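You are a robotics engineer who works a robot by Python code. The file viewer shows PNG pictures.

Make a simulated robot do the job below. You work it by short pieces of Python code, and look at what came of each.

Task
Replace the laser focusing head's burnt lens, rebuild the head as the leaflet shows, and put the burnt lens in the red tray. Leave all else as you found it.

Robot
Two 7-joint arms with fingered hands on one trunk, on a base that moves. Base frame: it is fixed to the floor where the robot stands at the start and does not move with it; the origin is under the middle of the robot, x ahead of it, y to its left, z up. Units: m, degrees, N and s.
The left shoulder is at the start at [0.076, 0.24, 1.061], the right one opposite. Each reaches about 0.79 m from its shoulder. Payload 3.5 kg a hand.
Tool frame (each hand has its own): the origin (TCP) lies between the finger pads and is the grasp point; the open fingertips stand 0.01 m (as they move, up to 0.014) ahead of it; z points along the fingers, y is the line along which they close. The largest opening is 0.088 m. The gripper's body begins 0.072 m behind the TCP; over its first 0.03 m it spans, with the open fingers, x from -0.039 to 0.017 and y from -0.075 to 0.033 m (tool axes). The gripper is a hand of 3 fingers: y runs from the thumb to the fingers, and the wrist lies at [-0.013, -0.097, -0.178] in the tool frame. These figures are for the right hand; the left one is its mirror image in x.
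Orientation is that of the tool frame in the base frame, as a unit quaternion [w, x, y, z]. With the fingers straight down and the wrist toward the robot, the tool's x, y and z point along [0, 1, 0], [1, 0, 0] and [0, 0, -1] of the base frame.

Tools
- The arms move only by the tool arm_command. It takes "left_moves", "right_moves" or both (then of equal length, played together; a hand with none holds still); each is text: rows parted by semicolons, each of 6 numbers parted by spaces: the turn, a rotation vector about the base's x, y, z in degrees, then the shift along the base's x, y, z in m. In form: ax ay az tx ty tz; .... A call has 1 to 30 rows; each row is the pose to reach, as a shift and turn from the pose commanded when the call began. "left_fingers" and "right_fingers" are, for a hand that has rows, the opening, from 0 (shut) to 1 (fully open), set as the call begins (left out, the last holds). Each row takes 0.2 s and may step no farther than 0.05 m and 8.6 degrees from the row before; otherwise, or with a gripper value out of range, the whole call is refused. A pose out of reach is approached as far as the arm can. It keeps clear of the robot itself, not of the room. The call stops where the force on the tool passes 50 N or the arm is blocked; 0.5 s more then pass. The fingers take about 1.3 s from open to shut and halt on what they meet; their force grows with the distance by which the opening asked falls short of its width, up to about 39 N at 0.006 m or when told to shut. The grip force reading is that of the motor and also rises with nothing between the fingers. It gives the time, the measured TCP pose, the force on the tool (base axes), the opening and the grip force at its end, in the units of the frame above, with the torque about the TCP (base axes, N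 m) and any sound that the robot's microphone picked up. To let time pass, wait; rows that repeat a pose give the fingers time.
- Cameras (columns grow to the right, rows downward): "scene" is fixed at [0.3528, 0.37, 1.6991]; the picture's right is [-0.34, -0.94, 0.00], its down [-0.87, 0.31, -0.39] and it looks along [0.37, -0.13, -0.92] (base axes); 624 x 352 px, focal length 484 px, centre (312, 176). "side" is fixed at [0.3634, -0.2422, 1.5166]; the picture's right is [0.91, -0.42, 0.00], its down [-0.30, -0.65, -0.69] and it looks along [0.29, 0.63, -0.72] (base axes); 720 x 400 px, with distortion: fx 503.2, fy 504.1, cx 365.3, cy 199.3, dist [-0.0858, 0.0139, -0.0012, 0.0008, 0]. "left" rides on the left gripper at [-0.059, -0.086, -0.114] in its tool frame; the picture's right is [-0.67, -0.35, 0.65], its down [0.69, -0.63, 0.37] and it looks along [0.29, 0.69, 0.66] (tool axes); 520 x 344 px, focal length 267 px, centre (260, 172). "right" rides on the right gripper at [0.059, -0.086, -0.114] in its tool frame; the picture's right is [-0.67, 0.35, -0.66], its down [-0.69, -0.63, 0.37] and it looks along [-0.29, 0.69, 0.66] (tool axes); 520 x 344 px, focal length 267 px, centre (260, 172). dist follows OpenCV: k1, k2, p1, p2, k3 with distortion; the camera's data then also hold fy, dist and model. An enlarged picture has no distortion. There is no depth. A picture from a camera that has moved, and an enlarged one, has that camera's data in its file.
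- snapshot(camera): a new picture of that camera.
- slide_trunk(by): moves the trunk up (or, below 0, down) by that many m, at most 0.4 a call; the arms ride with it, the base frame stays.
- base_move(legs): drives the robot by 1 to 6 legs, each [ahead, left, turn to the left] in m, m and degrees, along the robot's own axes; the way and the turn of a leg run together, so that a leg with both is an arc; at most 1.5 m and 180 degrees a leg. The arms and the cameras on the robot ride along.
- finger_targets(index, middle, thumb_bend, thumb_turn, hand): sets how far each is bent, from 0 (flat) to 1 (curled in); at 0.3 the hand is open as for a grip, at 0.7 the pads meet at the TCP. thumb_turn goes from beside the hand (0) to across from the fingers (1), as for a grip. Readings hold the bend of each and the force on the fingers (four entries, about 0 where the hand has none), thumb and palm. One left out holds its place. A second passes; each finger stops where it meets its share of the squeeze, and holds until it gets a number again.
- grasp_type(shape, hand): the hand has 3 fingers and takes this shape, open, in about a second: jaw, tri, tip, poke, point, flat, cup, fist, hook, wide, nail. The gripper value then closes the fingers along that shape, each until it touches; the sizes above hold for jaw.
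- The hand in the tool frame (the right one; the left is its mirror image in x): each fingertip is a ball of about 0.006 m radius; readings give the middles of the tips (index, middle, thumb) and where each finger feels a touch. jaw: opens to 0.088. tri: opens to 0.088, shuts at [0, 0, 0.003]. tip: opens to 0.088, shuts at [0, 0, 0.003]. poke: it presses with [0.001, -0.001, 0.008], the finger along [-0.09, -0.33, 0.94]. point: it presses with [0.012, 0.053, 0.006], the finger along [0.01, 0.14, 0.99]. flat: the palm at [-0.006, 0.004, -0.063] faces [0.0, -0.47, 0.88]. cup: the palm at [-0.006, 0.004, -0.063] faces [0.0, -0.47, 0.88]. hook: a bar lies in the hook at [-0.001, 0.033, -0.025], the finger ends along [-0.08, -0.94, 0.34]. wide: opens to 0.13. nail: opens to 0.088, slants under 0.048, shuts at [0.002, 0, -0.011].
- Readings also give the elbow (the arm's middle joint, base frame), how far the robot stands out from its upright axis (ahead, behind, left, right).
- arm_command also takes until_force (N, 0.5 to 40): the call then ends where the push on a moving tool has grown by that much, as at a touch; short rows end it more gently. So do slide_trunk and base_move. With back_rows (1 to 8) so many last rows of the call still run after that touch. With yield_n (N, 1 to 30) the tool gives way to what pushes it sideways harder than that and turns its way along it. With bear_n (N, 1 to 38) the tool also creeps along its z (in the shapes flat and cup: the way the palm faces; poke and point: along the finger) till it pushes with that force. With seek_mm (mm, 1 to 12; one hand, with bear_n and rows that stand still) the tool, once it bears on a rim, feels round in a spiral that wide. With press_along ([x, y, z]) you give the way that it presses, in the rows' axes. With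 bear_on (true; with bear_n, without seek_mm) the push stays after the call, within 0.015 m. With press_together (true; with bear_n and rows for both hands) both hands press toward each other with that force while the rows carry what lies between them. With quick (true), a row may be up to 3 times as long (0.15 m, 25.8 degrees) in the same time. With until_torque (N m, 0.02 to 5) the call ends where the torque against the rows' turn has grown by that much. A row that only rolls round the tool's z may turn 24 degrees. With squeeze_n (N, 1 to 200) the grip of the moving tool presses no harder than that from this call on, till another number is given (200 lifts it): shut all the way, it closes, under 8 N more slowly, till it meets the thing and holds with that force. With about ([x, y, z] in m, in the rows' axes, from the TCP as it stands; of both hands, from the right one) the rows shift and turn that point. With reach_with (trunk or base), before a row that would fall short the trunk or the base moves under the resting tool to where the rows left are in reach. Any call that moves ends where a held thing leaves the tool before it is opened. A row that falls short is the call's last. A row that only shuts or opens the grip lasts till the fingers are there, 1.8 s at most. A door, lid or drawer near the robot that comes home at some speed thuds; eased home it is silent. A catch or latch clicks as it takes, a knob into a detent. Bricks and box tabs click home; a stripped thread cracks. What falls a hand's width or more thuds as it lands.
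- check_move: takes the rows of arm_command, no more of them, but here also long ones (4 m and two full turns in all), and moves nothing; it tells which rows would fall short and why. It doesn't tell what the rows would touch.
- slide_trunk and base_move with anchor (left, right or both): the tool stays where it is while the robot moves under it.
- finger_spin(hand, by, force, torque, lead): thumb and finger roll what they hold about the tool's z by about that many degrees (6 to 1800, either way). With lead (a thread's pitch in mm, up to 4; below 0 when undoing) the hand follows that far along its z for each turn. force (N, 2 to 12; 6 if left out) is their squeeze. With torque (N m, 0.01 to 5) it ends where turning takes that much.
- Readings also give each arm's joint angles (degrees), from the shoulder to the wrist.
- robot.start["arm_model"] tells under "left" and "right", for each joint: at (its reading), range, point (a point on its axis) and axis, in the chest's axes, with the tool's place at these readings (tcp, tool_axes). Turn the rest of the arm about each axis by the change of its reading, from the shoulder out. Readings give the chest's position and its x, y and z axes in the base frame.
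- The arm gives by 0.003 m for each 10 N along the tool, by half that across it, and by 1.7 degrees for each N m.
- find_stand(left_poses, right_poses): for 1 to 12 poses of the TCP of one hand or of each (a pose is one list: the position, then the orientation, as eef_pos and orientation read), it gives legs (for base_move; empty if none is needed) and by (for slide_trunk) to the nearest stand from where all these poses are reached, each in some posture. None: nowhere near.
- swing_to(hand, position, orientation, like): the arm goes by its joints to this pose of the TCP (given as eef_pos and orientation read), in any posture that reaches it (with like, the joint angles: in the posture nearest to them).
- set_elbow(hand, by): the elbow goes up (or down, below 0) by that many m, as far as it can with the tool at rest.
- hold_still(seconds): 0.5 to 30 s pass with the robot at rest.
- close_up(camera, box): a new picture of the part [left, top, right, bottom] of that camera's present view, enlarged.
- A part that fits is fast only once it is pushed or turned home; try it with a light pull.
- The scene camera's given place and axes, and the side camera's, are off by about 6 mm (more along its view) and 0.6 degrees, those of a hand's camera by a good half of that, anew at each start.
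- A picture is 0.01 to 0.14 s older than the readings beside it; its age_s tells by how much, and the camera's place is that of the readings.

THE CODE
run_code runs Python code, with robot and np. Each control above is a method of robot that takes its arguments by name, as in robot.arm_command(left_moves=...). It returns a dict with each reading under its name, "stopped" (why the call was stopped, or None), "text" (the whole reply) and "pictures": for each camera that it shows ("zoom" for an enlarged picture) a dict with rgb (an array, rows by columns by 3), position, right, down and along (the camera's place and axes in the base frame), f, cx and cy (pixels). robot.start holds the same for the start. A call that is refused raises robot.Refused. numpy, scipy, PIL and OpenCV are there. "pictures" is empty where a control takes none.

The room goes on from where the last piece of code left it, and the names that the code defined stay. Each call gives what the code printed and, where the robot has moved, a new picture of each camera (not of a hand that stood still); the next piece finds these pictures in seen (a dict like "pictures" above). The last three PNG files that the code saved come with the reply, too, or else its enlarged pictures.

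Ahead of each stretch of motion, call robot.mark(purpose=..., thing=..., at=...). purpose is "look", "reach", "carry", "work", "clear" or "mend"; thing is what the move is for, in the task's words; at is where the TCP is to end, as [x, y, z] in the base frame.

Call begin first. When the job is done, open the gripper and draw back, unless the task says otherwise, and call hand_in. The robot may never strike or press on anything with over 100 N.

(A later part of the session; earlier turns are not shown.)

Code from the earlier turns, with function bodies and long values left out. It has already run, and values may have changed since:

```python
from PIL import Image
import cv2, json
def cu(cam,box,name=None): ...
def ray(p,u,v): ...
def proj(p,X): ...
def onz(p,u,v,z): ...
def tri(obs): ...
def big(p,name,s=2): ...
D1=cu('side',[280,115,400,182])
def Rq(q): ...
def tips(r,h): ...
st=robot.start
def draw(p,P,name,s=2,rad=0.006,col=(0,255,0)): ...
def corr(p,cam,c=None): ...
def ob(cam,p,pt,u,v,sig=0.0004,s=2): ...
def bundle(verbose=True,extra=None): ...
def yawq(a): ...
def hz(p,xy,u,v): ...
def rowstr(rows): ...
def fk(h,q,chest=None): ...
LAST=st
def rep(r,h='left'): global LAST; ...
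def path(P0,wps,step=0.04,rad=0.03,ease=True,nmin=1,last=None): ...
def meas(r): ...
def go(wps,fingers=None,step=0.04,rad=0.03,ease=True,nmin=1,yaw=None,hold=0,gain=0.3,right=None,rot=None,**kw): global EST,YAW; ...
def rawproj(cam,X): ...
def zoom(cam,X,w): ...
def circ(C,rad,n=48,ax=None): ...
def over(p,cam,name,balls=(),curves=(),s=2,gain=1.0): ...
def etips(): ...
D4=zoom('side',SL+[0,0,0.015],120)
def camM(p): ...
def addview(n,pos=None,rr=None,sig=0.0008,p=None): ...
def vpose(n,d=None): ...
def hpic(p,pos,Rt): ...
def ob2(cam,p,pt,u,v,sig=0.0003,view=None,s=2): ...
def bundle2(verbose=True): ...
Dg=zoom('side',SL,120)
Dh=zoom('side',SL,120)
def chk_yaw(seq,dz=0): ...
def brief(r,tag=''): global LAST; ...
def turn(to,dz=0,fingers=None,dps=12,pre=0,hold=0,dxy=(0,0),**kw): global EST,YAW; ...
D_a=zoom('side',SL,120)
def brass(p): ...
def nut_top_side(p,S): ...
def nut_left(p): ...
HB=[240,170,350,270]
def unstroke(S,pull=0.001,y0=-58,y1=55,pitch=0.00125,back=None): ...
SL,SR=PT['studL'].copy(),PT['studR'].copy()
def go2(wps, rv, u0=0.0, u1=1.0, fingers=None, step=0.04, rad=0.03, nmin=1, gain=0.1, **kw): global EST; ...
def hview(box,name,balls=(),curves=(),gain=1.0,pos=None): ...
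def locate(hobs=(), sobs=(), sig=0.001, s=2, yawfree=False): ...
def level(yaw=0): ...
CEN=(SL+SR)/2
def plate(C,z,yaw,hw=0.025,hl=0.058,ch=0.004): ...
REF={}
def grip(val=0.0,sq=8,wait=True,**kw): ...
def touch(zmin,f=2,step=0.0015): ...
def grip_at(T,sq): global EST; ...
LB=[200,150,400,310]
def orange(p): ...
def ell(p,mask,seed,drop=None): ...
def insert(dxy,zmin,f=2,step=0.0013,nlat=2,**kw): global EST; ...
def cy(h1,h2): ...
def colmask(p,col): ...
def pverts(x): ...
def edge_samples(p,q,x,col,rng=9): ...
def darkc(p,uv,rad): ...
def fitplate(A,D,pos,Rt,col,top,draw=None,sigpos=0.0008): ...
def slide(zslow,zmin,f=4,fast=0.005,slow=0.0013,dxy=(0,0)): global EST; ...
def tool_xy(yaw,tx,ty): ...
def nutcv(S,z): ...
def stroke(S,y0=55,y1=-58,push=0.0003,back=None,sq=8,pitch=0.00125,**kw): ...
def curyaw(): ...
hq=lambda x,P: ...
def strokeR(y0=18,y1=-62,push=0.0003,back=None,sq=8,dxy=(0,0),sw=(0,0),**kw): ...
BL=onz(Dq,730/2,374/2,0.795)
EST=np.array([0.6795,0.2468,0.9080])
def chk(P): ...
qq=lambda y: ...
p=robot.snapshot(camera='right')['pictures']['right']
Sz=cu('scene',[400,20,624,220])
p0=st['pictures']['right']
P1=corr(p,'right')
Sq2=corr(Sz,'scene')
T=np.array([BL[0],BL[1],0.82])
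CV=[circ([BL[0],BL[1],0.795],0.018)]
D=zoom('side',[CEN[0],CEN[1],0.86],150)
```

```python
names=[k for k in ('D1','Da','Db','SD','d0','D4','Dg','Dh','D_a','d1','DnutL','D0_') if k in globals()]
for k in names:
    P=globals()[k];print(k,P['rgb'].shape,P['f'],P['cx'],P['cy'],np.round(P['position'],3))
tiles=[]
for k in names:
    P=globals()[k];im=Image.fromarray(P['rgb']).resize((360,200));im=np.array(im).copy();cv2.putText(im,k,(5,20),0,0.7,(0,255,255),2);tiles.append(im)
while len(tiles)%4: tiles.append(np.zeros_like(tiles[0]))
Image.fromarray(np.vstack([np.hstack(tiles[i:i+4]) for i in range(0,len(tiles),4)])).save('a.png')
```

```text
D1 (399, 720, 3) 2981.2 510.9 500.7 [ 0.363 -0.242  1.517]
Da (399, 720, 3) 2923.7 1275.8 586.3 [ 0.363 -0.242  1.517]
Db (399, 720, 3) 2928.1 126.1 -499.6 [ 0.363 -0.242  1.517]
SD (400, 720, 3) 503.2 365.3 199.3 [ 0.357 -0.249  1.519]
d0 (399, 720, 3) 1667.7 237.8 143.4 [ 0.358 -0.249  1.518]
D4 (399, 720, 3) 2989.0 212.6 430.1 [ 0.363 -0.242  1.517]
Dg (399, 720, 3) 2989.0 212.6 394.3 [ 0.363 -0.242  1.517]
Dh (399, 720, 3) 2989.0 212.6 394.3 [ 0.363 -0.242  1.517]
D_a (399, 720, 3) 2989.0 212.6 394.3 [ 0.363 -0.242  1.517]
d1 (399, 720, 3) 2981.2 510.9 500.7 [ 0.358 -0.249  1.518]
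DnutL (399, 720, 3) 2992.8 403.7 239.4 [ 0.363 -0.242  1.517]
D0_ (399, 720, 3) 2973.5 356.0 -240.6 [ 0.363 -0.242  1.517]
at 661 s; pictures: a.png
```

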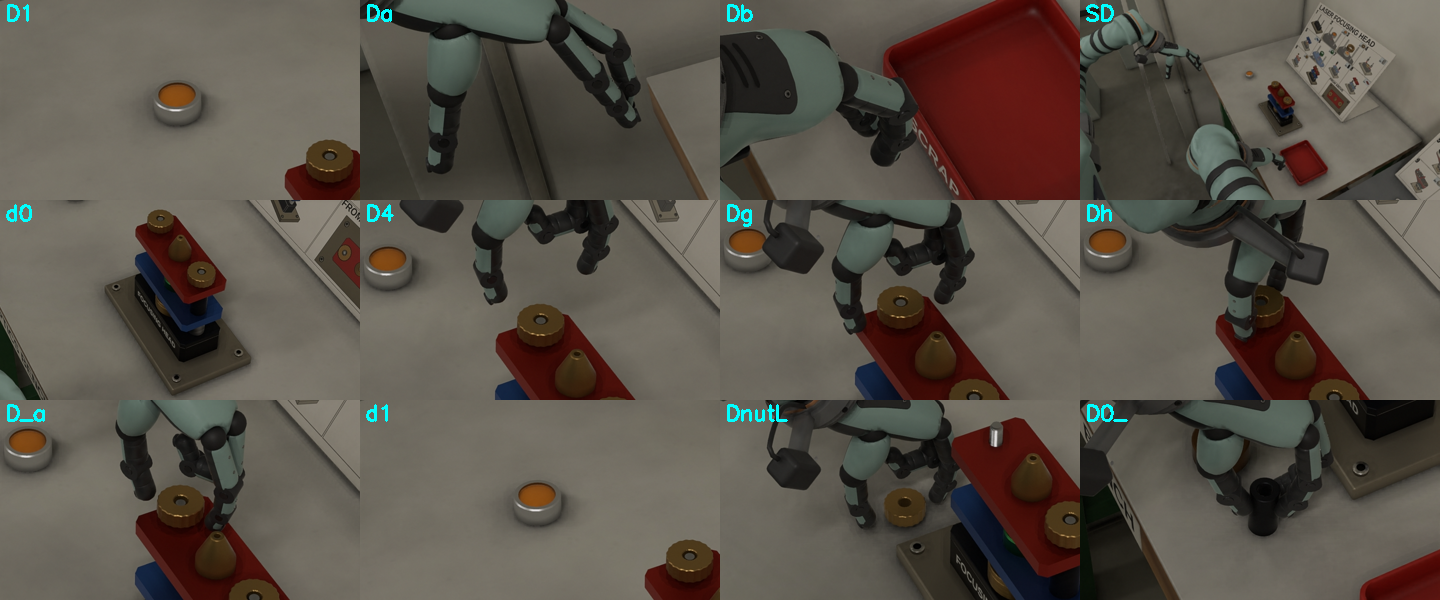

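```python
def warp_to(P,X,half=0.02,n=480):
    # virtual view of point X from the same camera centre
    Q=corr(P,'side');o=Q['position'];a=(X-o)/np.linalg.norm(X-o);rgt=np.cross(a,[0,0,1.]);rgt/=np.linalg.norm(rgt);dn=np.cross(a,rgt)
    g=(np.arange(n)+0.5)/n*2*half-half;U,V=np.meshgrid(g,g);W=X+U[...,None]*rgt+V[...,None]*dn
    uv=proj(Q,W.reshape(-1,3)).reshape(n,n,2)-0.5
    return cv2.remap(P['rgb'],uv[...,0].astype(np.float32),uv[...,1].astype(np.float32),cv2.INTER_CUBIC)
rows=[]
for S,P in ((SL,D4),(SR,Dg)):
    X=np.array([S[0],S[1],0.909]);a_=warp_to(P,X);b_=warp_to(zoom('side',S,120),X)
    ga=cv2.cvtColor(a_,cv2.COLOR_RGB2GRAY).astype(np.float32);gb=cv2.cvtColor(b_,cv2.COLOR_RGB2GRAY).astype(np.float32)
    rows.append(np.hstack([a_,b_,np.dstack([ga/ga.mean(),gb/gb.mean(),gb/gb.mean()]).clip(0,3.6).__mul__(70).astype(np.uint8)]))
Image.fromarray((255*(np.vstack(rows)/255.)**(1/1.4)).astype(np.uint8)).save('a.png')
print(nut_top_side(D4,SL))
```

```text
0.9114595502984637
at 661 s; pictures: a.png
```

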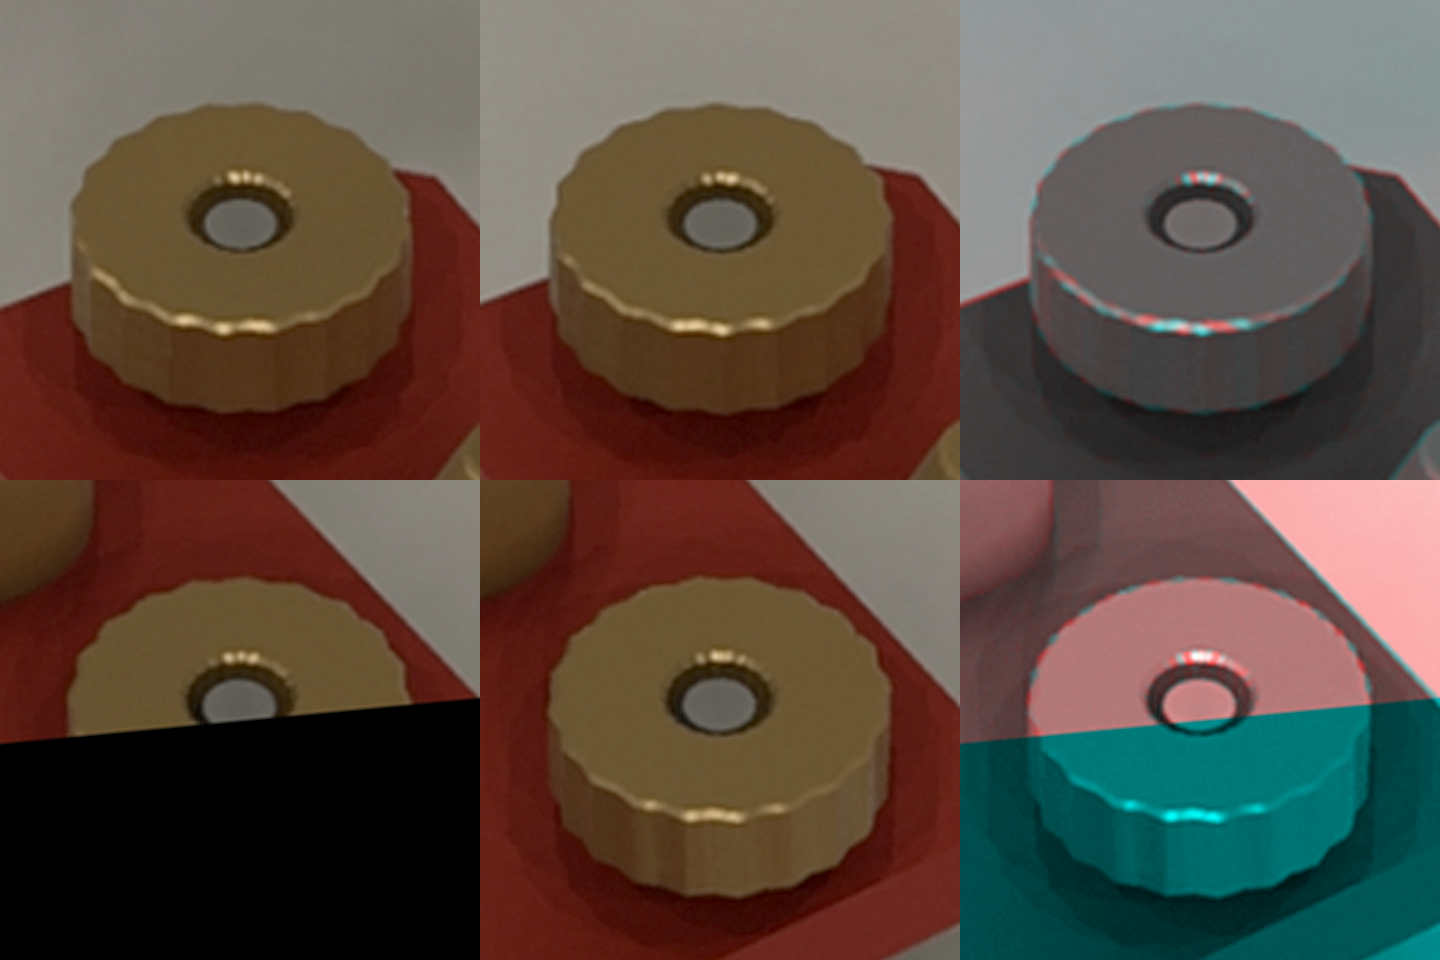

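```python
def feats(im):
    f=im.astype(float);g=f.mean(2)
    m=(f[...,1]/(f[...,0]+1));b=(f[...,2]/(f[...,0]+1))
    # bore: bright chamfer -> dark wall -> stud top, along the middle columns
    prof=g[150:270,222:259].mean(1);d=np.gradient(prof)
    def cen(lo,hi,s):
        w=np.clip(s*d[lo:hi],0,None)**2;return 150+lo+(w*np.arange(hi-lo)).sum()/w.sum()
    out=dict(chamfer=cen(27,42,-1),stud=cen(42,56,1))
    ys=[]
    for x in range(130,350):
        col=(f[80:165,x,0]-f[80:165,x,2]) if im[40,x,0]<1.5*im[40,x,1] else f[80:165,x,1]
        dd=np.abs(np.gradient(col));k=np.argmax(dd);lo=max(0,k-4);w=dd[lo:k+5]**2;ys.append(80+lo+(w*np.arange(len(w))).sum()/w.sum())
    out['outline']=np.mean(ys);return {k:round(float(v),2) for k,v in out.items()}
for S,Ps in ((SL,(D4,Dg,D1)),(SR,(Dg,Dh,D_a))):
    X=np.array([S[0],S[1],0.909])
    for P in Ps: print('  first',feats(warp_to(P,X)))
    for w in (120,124): print('  now  ',feats(warp_to(zoom('side',S,w),X)))
    print()
```

```text
first {'chamfer': 181.91, 'stud': 200.11, 'outline': 113.0}
  first {'chamfer': 181.77, 'stud': 200.76, 'outline': 112.88}
  first {'chamfer': 182.34, 'stud': 201.39, 'outline': 114.21}
  now   {'chamfer': 182.6, 'stud': 200.75, 'outline': 113.77}
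  now   {'chamfer': 182.14, 'stud': 199.91, 'outline': 113.47}

  first {'chamfer': 181.85, 'stud': 200.6, 'outline': 103.08}
  first {'chamfer': 181.9, 'stud': 200.62, 'outline': 104.3}
  first {'chamfer': 181.88, 'stud': 200.66, 'outline': 103.63}
  now   {'chamfer': 180.93, 'stud': 199.55, 'outline': 103.1}
  now   {'chamfer': 182.29, 'stud': 200.67, 'outline': 103.94}
at 661 s; pictures: 884_zoom.png, 886_zoom.png, 888_zoom.png
```

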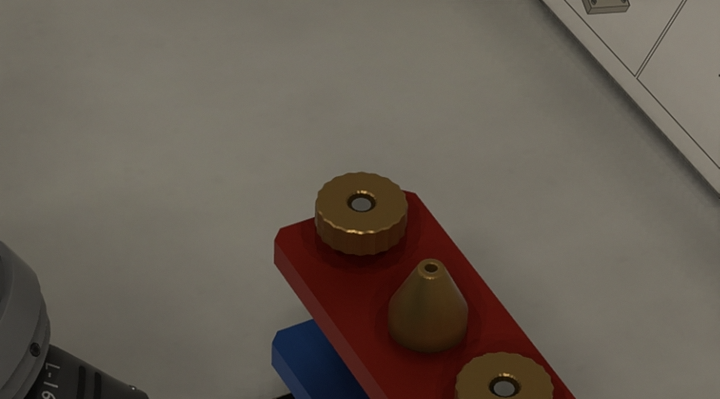

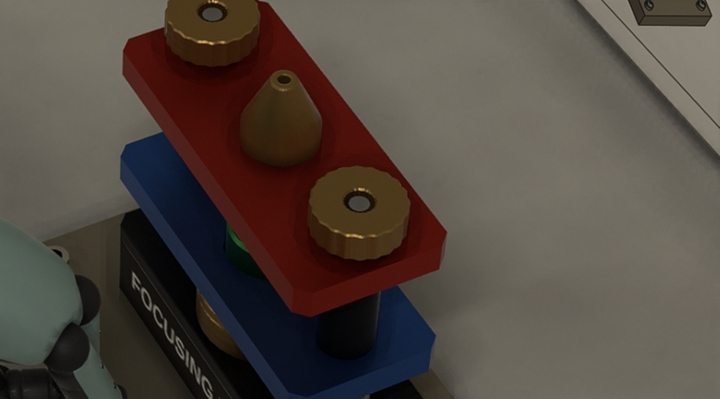

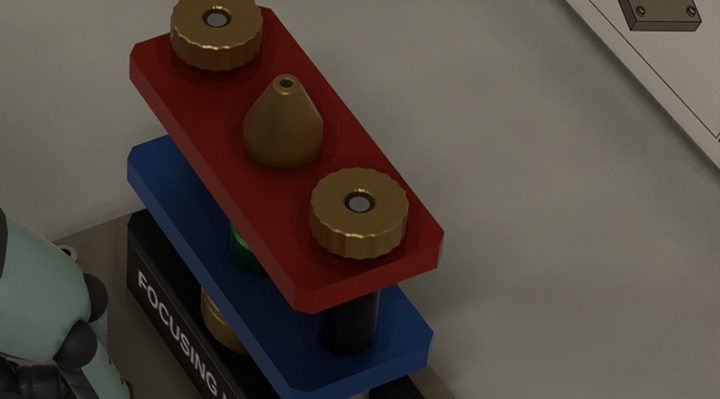

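```python
r=go([[BL[0],BL[1]+0.0002,0.7927]],step=0.008,until_force=5,gain=0.1)
r=grip(0,9)
print(LAST['left_fingertips'],LAST.get('left_touch'))
assert 0.026<LAST['left_opening']<0.037 and LAST['left_finger forces'][0]>4
robot.mark(purpose='carry',thing='burnt lens',at=[0.648,0.078,0.796])
r=go([[EST[0],EST[1],0.855]],step=0.02,gain=0.1)
big(cu('left',HB),'a')
```

```text
t 662.8 stop: None pos [0.5738, 0.2706, 0.7946] rot [  0.1  -0.1 -25.2] F [-0.1, -0.9, -0.1] M [0.02, 0.04, -0.02] open 0.048 grip 0.0 ff [0.0, 0.1, 0.1, 0.0, 0.1, 0.0]
   tips [[-0.0003, 0.0298, 0.0032], [0.0072, -0.0035, -0.0398], [0.0007, -0.0316, 0.0016]] elbow [0.3663, 0.4928, 1.1698]
   >> left joints allow a turn about the tool's z of: [80.0, -50.0]
   target [0.5714 0.2703 0.7927] meas-target mm [2.4 0.3 1.9] EST [0.5716 0.2704 0.7929]
grip t 664.2  pos [0.5733, 0.2707, 0.7948] rot [  0.1  -0.1 -25.2] F [-0.3, 0.4, 0.0] M [0.01, 0.01, -0.02] op 0.0306 g 8.9 ff [7.4, 0.1, 7.6] left_mean force: [-0.23, -0.26, 0.02] | left_touch: [[-0.0003, 0.0172, 0.0028], -, [-0.0013, -0.018, 0.0027]]
[[-0.0001, 0.021, 0.0027], [0.0065, -0.0027, -0.044], [0.0001, -0.0223, 0.0022]] [[-0.0003, 0.0172, 0.0028], None, [-0.0013, -0.018, 0.0027]]
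t 665.8 stop: None pos [0.573, 0.2697, 0.8552] rot [  0.   -0.2 -25.2] F [-1.1, -0.7, -0.3] M [0.04, 0.0, 0.01] open 0.0296 grip 9.3 ff [7.8, 0.1, 0.1, 0.0, 8.0, 0.0]
   tips [[-0.0001, 0.021, 0.0027], [0.0077, -0.0023, -0.05], [0.0001, -0.0223, 0.0022]] elbow [0.3345, 0.4986, 1.2053]
   >> left_touch: [[-0.0006, 0.0169, 0.0033], -, [-0.001, -0.0176, 0.0017]] | left joints allow a turn about the tool's z of: [10.0, -70.0]
   target [0.5716 0.2704 0.855 ] meas-target mm [ 1.4 -0.7  0.2] EST [0.5718 0.2703 0.855 ]
at 666 s; pictures: scene, left, side, a.png
```

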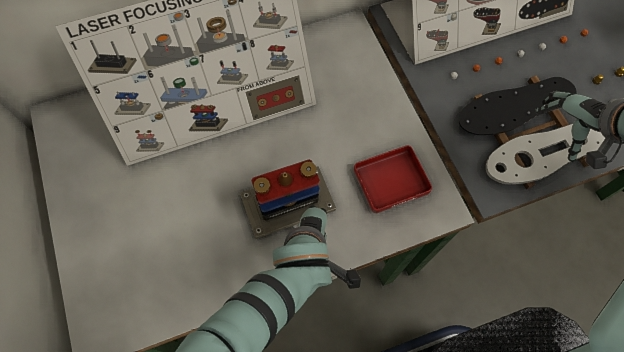

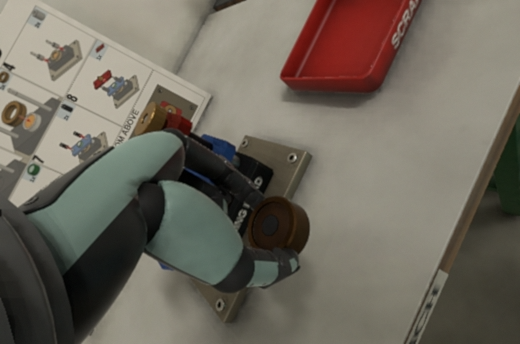

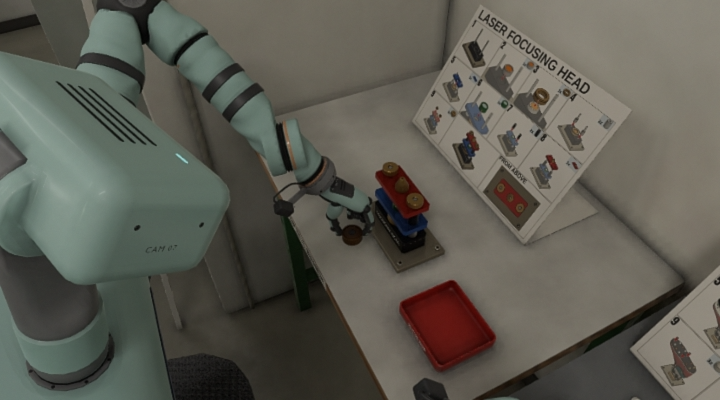

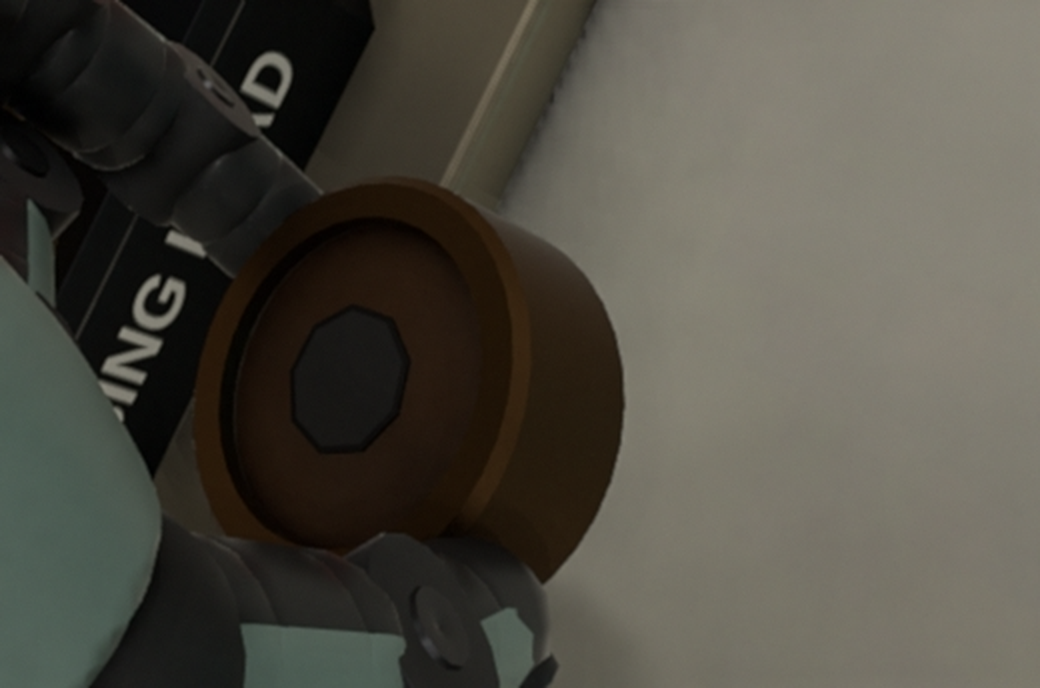

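```python
r=rep(robot.base_move(legs=[[0,-0.16,0]]))
print(r['robot x, y, heading'],r['right_eef_pos'],r['right_ft_force'])
EST=meas(r);YAW=curyaw();print(EST,YAW)
chk([([0.647,0.078,0.85],-28),([0.647,0.078,0.794],-28),([0.647,0.078,0.88],-28),([0.56,0.10,0.96],-20)])
big(cu('left',HB),'a')
```

```text
t 667.6 stop: None pos [0.5723, 0.1076, 0.8558] rot [  0.1  -0.1 -25.2] F [0.0, -0.6, -0.3] M [0.08, 0.0, -0.01] open 0.0296 grip 9.0 ff [7.8, 0.1, 0.0, 0.1, 7.8, 0.0]
   tips [[-0.0001, 0.021, 0.0027], [0.0077, -0.0023, -0.05], [0.0001, -0.0223, 0.0022]] elbow [0.3361, 0.3342, 1.2052]
   >> left_touch: [[-0.0008, 0.0165, 0.0034], -, [0.0001, -0.0177, 0.0019]]
[0.1231, -0.1295, 0.2] [0.5778, -0.3377, 0.9634] [0.0, 0.3, 0.1]
[0.5723 0.1076 0.8558] -25.16315197825449
every row is in reach
left fingertips at the last pose, as now bent (base frame): [[0.579, 0.093, 0.956], [0.56, 0.108, 1.009], [0.539, 0.108, 0.957]]
at 668 s; pictures: scene, right, left, side, a.png
```

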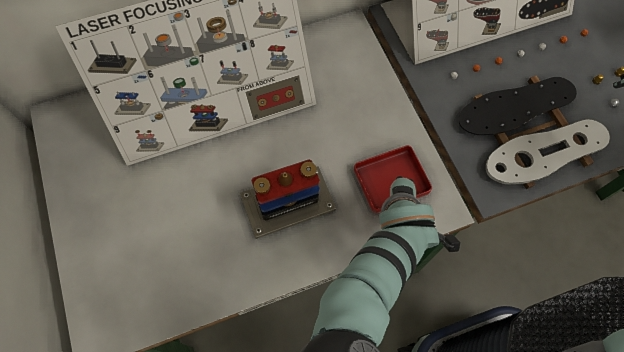

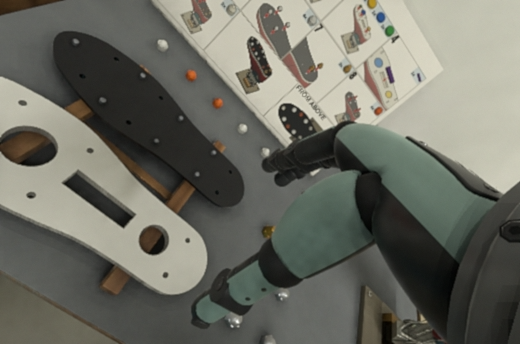

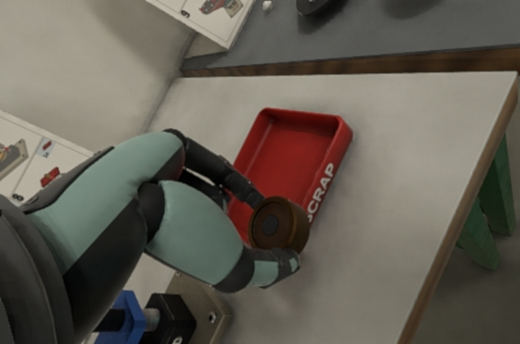

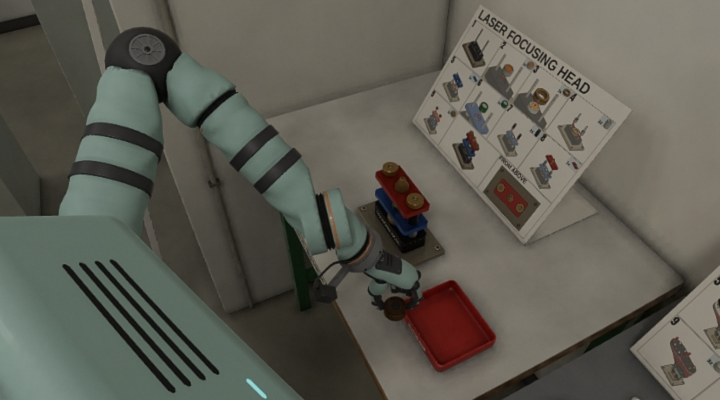

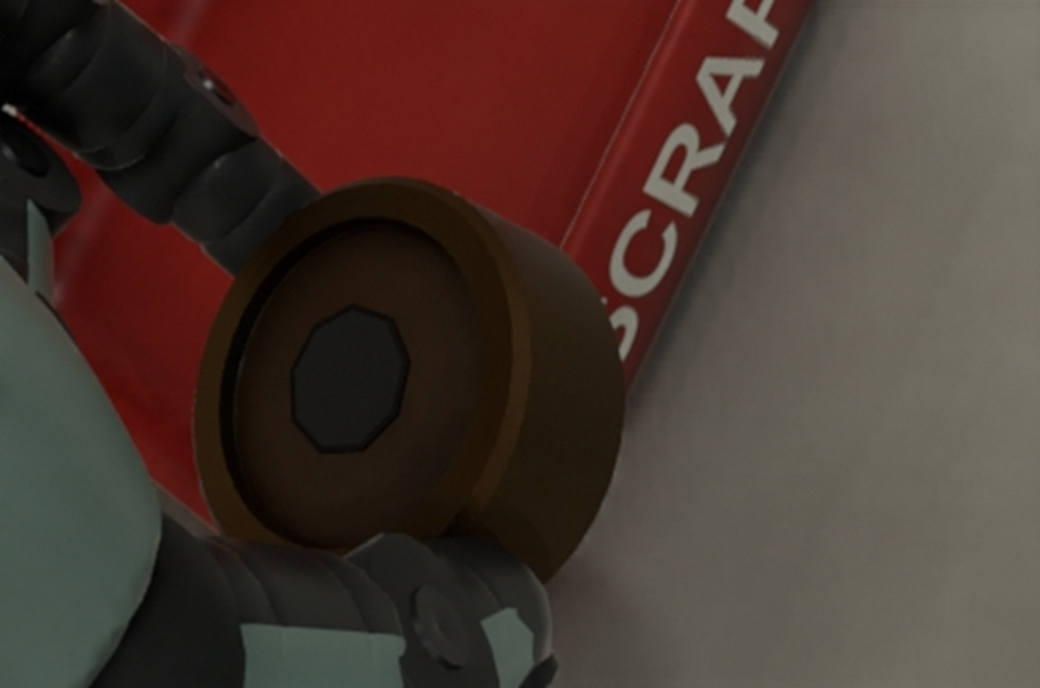

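```python
r=go([[0.648,0.078,0.85],[0.648,0.078,0.806]],step=0.025,rad=0.02,gain=0.1,yaw=-28)
r=touch(0.790,f=2,step=0.0015)
big(cu('left',LB),'a');D=zoom('side',[0.648,0.078,0.80],160);big(D,'b')
```

```text
t 669.6 stop: None pos [0.6481, 0.079, 0.8056] rot [ -0.1   0.1 -27.9] F [-0.5, 0.7, -0.4] M [0.01, 0.01, 0.01] open 0.0307 grip 8.8 ff [7.9, 0.0, 0.0, 0.1, 8.1, 0.0]
   tips [[-0.0001, 0.021, 0.0027], [0.0077, -0.0023, -0.05], [-0.0012, -0.0215, 0.0015]] elbow [0.408, 0.2884, 1.1741]
   >> left_touch: [[-0.0018, 0.0179, 0.0035], -, [-0.0018, -0.0184, 0.0024]] | left joints allow a turn about the tool's z of: [0.0, -20.0]
   target [0.648 0.078 0.806] meas-target mm [ 0.1  1.  -0.4] EST [0.648  0.0781 0.806 ]
t 671.5 stop: stopped in row 7 (left hand): the force on the tool changed by as much as was asked; the commanded pose now lies on the row's line, as far along as the tool got pos [0.6478, 0.0797, 0.7976] rot [ -0.1  -0.1 -27.9] F [0.5, 1.0, 0.2] M [0.01, -0.03, 0.02] open 0.0307 grip 8.6 ff [8.3, 0.0, 0.0, 0.1, 8.2, 0.0]
   tips [[-0.0001, 0.021, 0.0027], [0.0077, -0.0023, -0.05], [-0.0012, -0.0215, 0.0015]] elbow [0.4136, 0.2914, 1.1702]
   >> left_touch: [[-0.0007, 0.0167, 0.0029], -, [-0.0028, -0.0177, 0.0018]] | left joints allow a turn about the tool's z of: [0.0, -10.0] | stopped in row 7 (left hand): the force on the tool changed by as much as was asked; the commanded pose now lies on the row's line, as far along as the tool got
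   target [0.648  0.0781 0.79  ] meas-target mm [-0.2  1.6  7.6] EST [0.648  0.0781 0.7976]
at 672 s; pictures: scene, left, side, a.png, b.png
```

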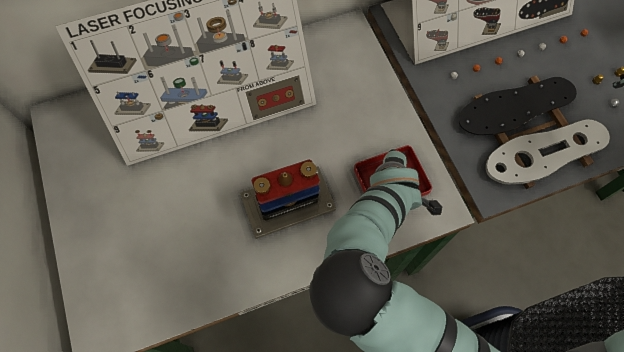

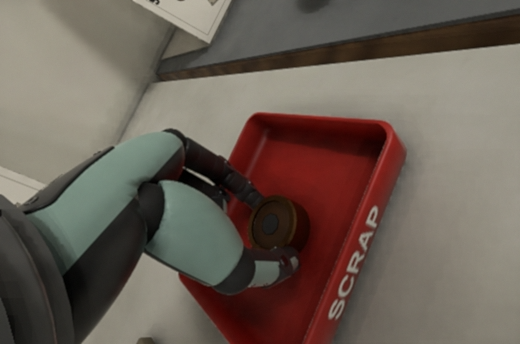

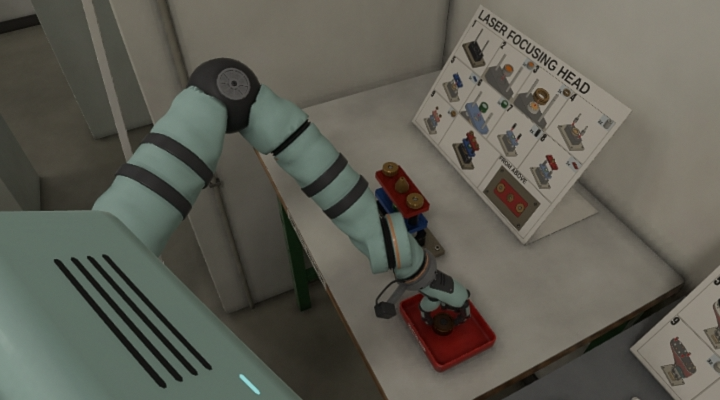

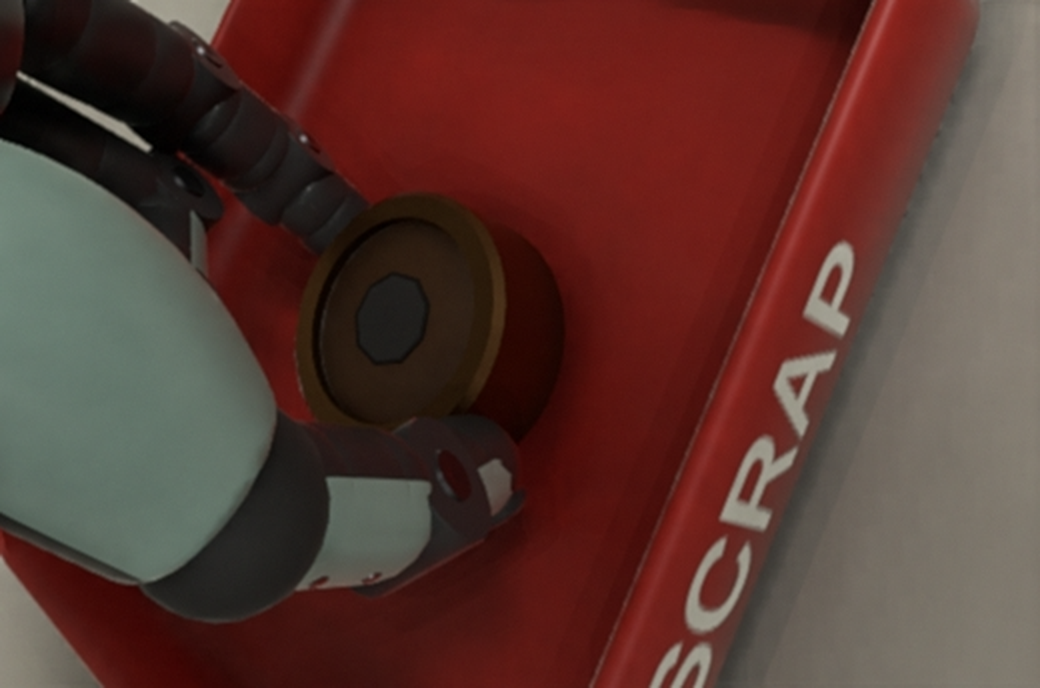

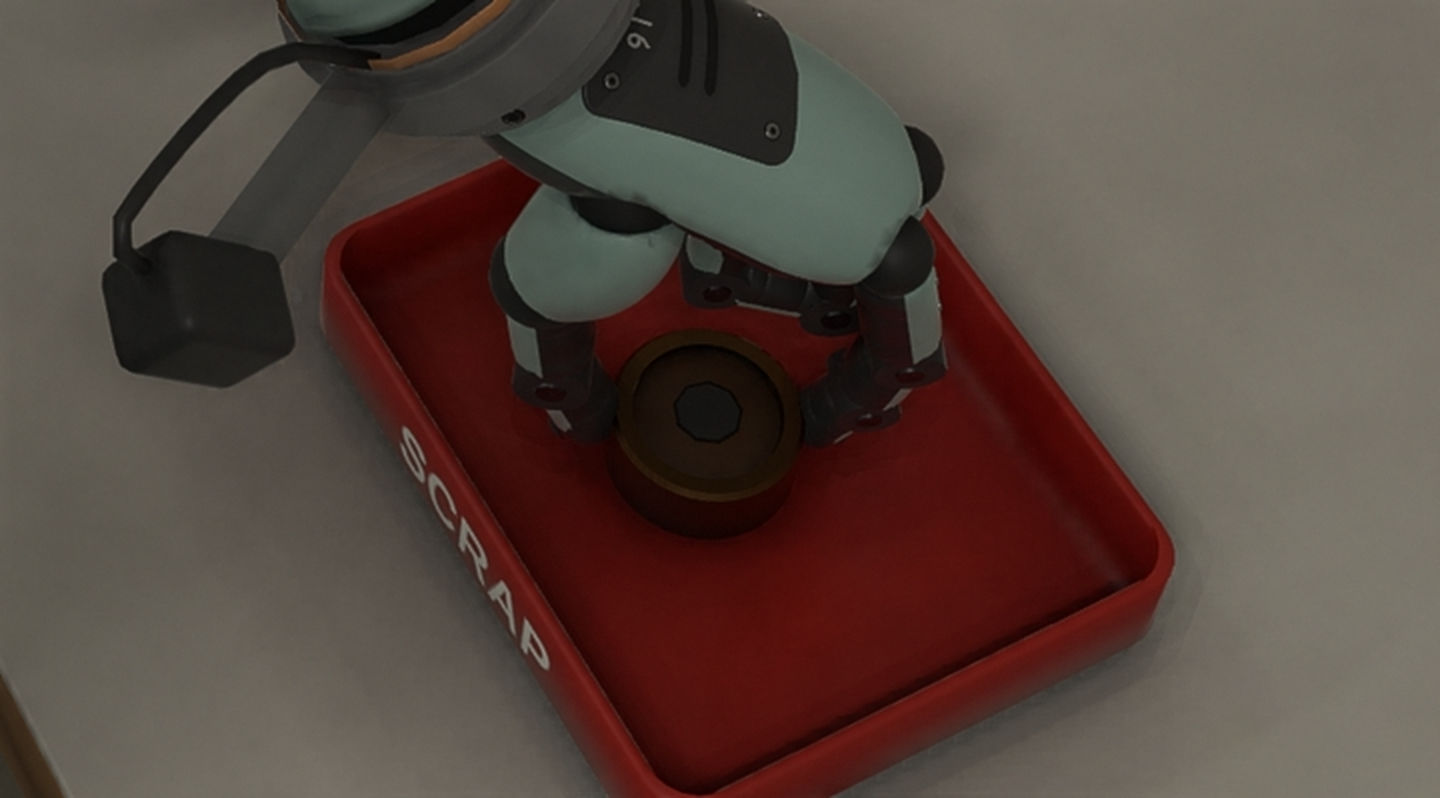

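```python
robot.mark(purpose='clear',thing='burnt lens',at=[0.53,0.11,0.97])
r=grip(0.53,9)
r=go([[EST[0],EST[1],0.84]],step=0.018,gain=0.1)
r=go([[0.645,0.08,0.89],[0.53,0.11,0.97]],step=0.035,rad=0.04,fingers=1.0,yaw=-15)
big(zoom('side',[0.648,0.078,0.80],200),'a');big(zoom('side',[CEN[0],CEN[1],0.85],170),'b');big(zoom('scene',[0.67,0.2,0.82],260),'c')
```

```text
grip t 673.0  pos [0.6477, 0.0795, 0.7974] rot [ -0.1   0.1 -27.9] F [0.2, -0.7, -0.3] M [0.03, -0.05, 0.01] op 0.0457 g 0.0 ff [0.0, 0.0, 0.0] left_mean force: [0.24, -0.04, 0.1]
t 674.2 stop: None pos [0.6468, 0.0798, 0.8402] rot [ -0.1   0.1 -27.9] F [-0.1, -0.5, 0.0] M [-0.03, 0.03, 0.02] open 0.0458 grip 0.0 ff [0.1, 0.0, 0.1, 0.0, 0.0, 0.0]
   tips [[0.0002, 0.029, 0.0043], [0.0071, -0.0029, -0.0406], [0.0001, -0.0301, 0.0016]] elbow [0.3977, 0.2894, 1.2006]
   >> left joints allow a turn about the tool's z of: [0.0, -30.0]
   target [0.648  0.0781 0.84  ] meas-target mm [-1.2  1.7  0.2] EST [0.6479 0.0783 0.84  ]
t 676.1 stop: None pos [0.5299, 0.1095, 0.9699] rot [ -0.1  -0.4 -15.1] F [-0.4, 0.3, 0.4] M [-0.01, -0.04, -0.05] open 0.0879 grip 0.2 ff [0.0, 0.0, 0.0, 0.0, 0.1, 0.1]
   tips [[-0.0001, 0.0485, 0.0028], [0.0071, -0.0029, -0.0406], [-0.0002, -0.0497, 0.0012]] elbow [0.269, 0.377, 1.1814]
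   >> left joints allow a turn about the tool's z of: [70.0, -70.0]
   target [0.53 0.11 0.97] meas-target mm [-0.1 -0.5 -0.1] EST [0.53   0.1099 0.97  ]
at 676 s; pictures: scene, left, side, a.png, b.png, c.png
```

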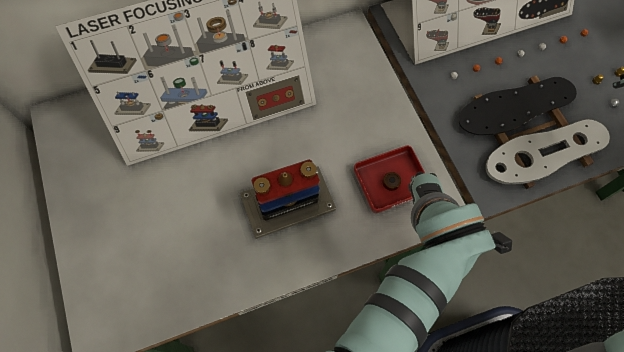

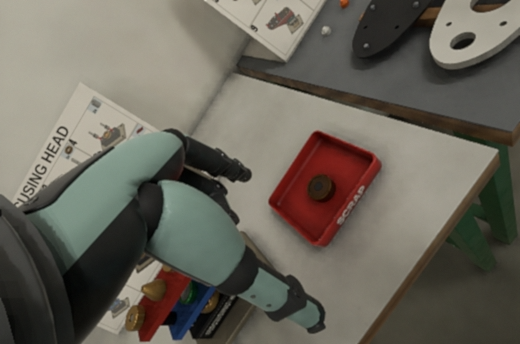

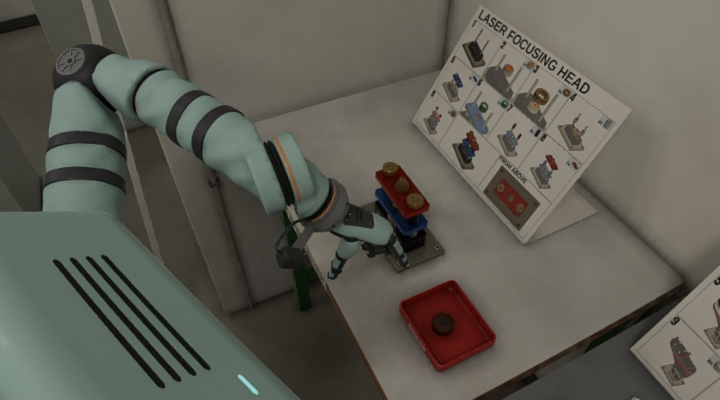

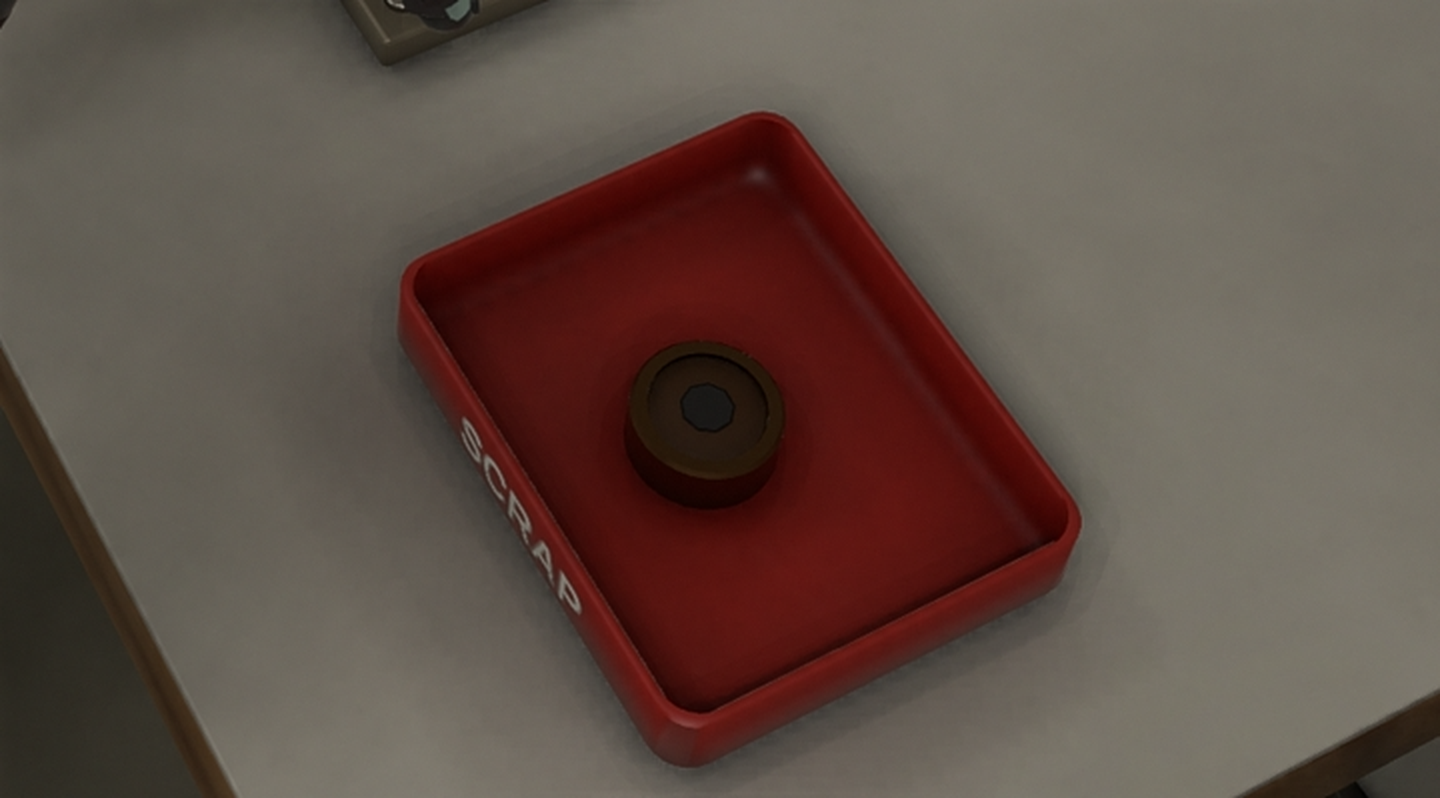

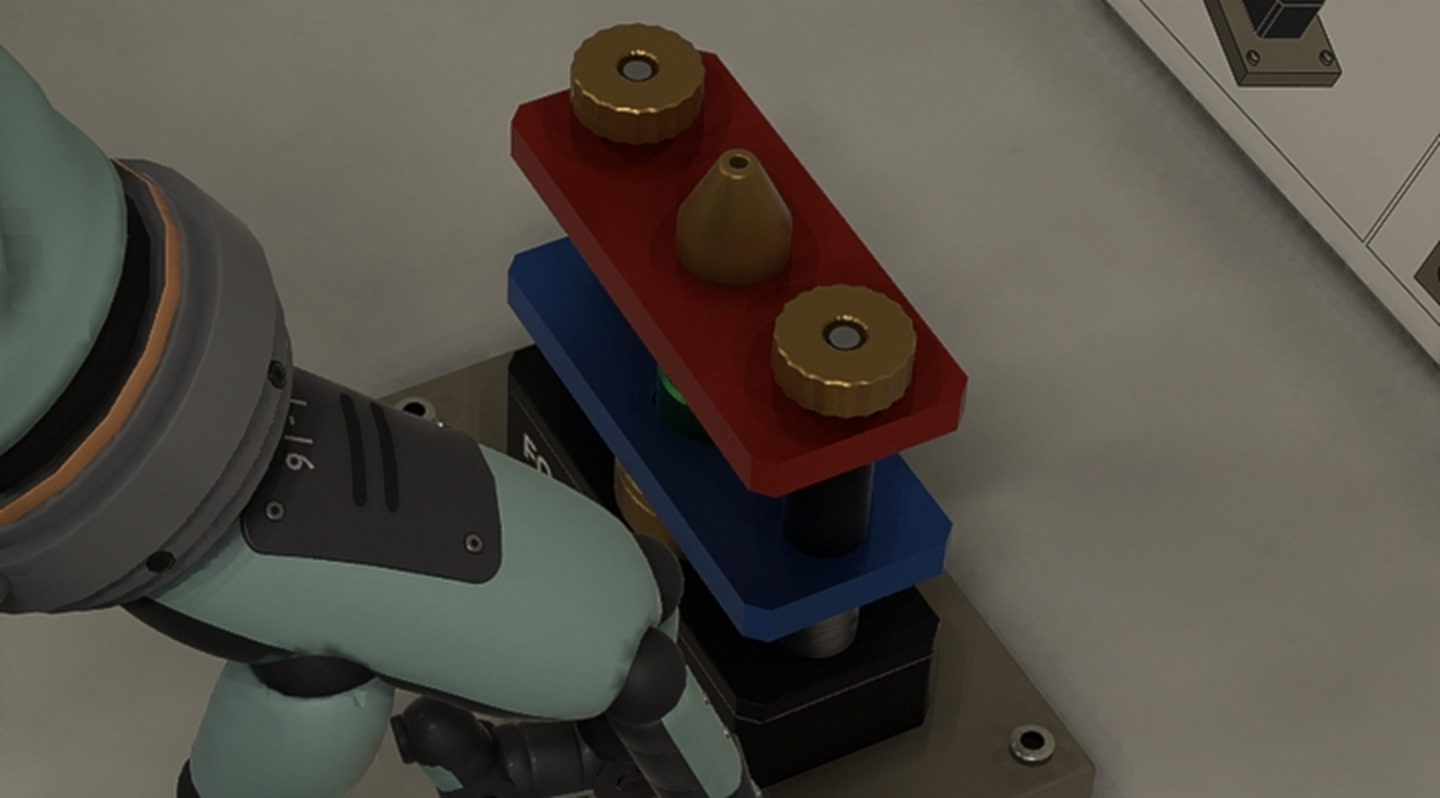

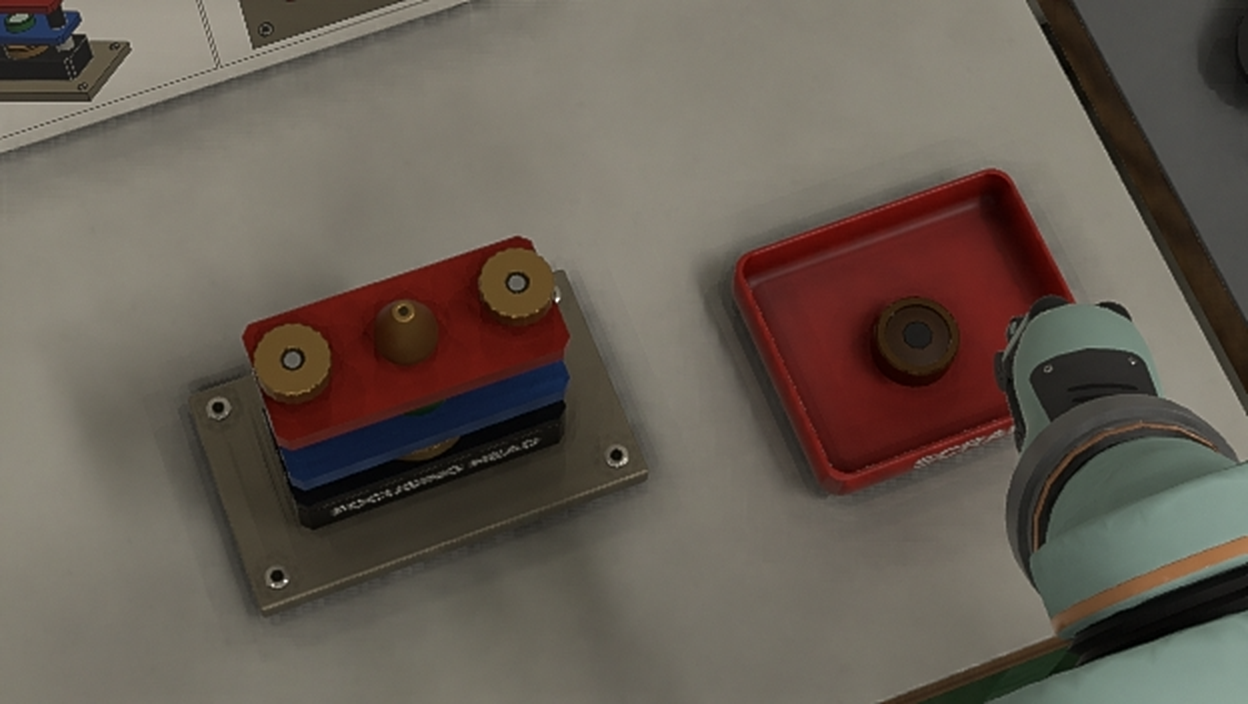

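```python
n=robot.snapshot(camera='scene')['pictures']['scene']['rgb'];s0_=st['pictures']['scene']['rgb']
Image.fromarray(np.vstack([s0_,n])).resize((1248,1408),Image.LANCZOS).save('a.png')
for S,nm in ((SL,'L'),(SR,'R')): print(nm,round(nut_top_side(zoom('side',S,120),S),5))
```

```text
L 0.91134
R 0.91155
at 676 s; pictures: a.png
```

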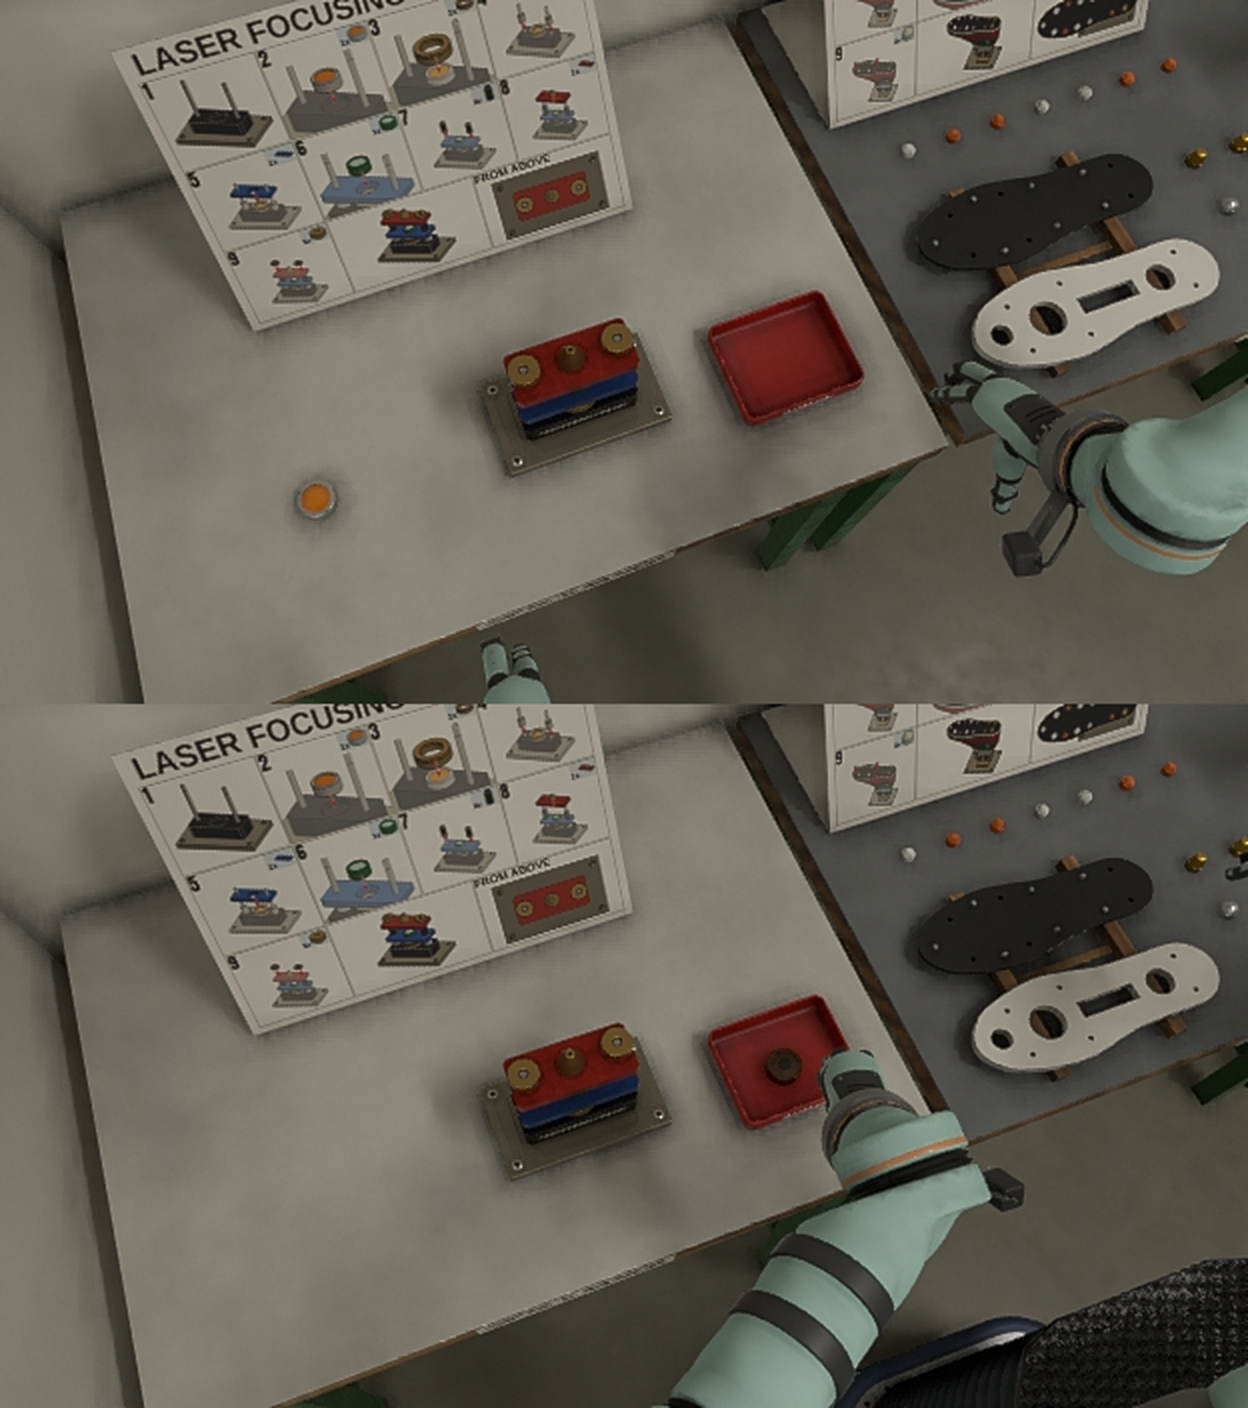

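Request:
hand_in()

```text
Handed in.
```

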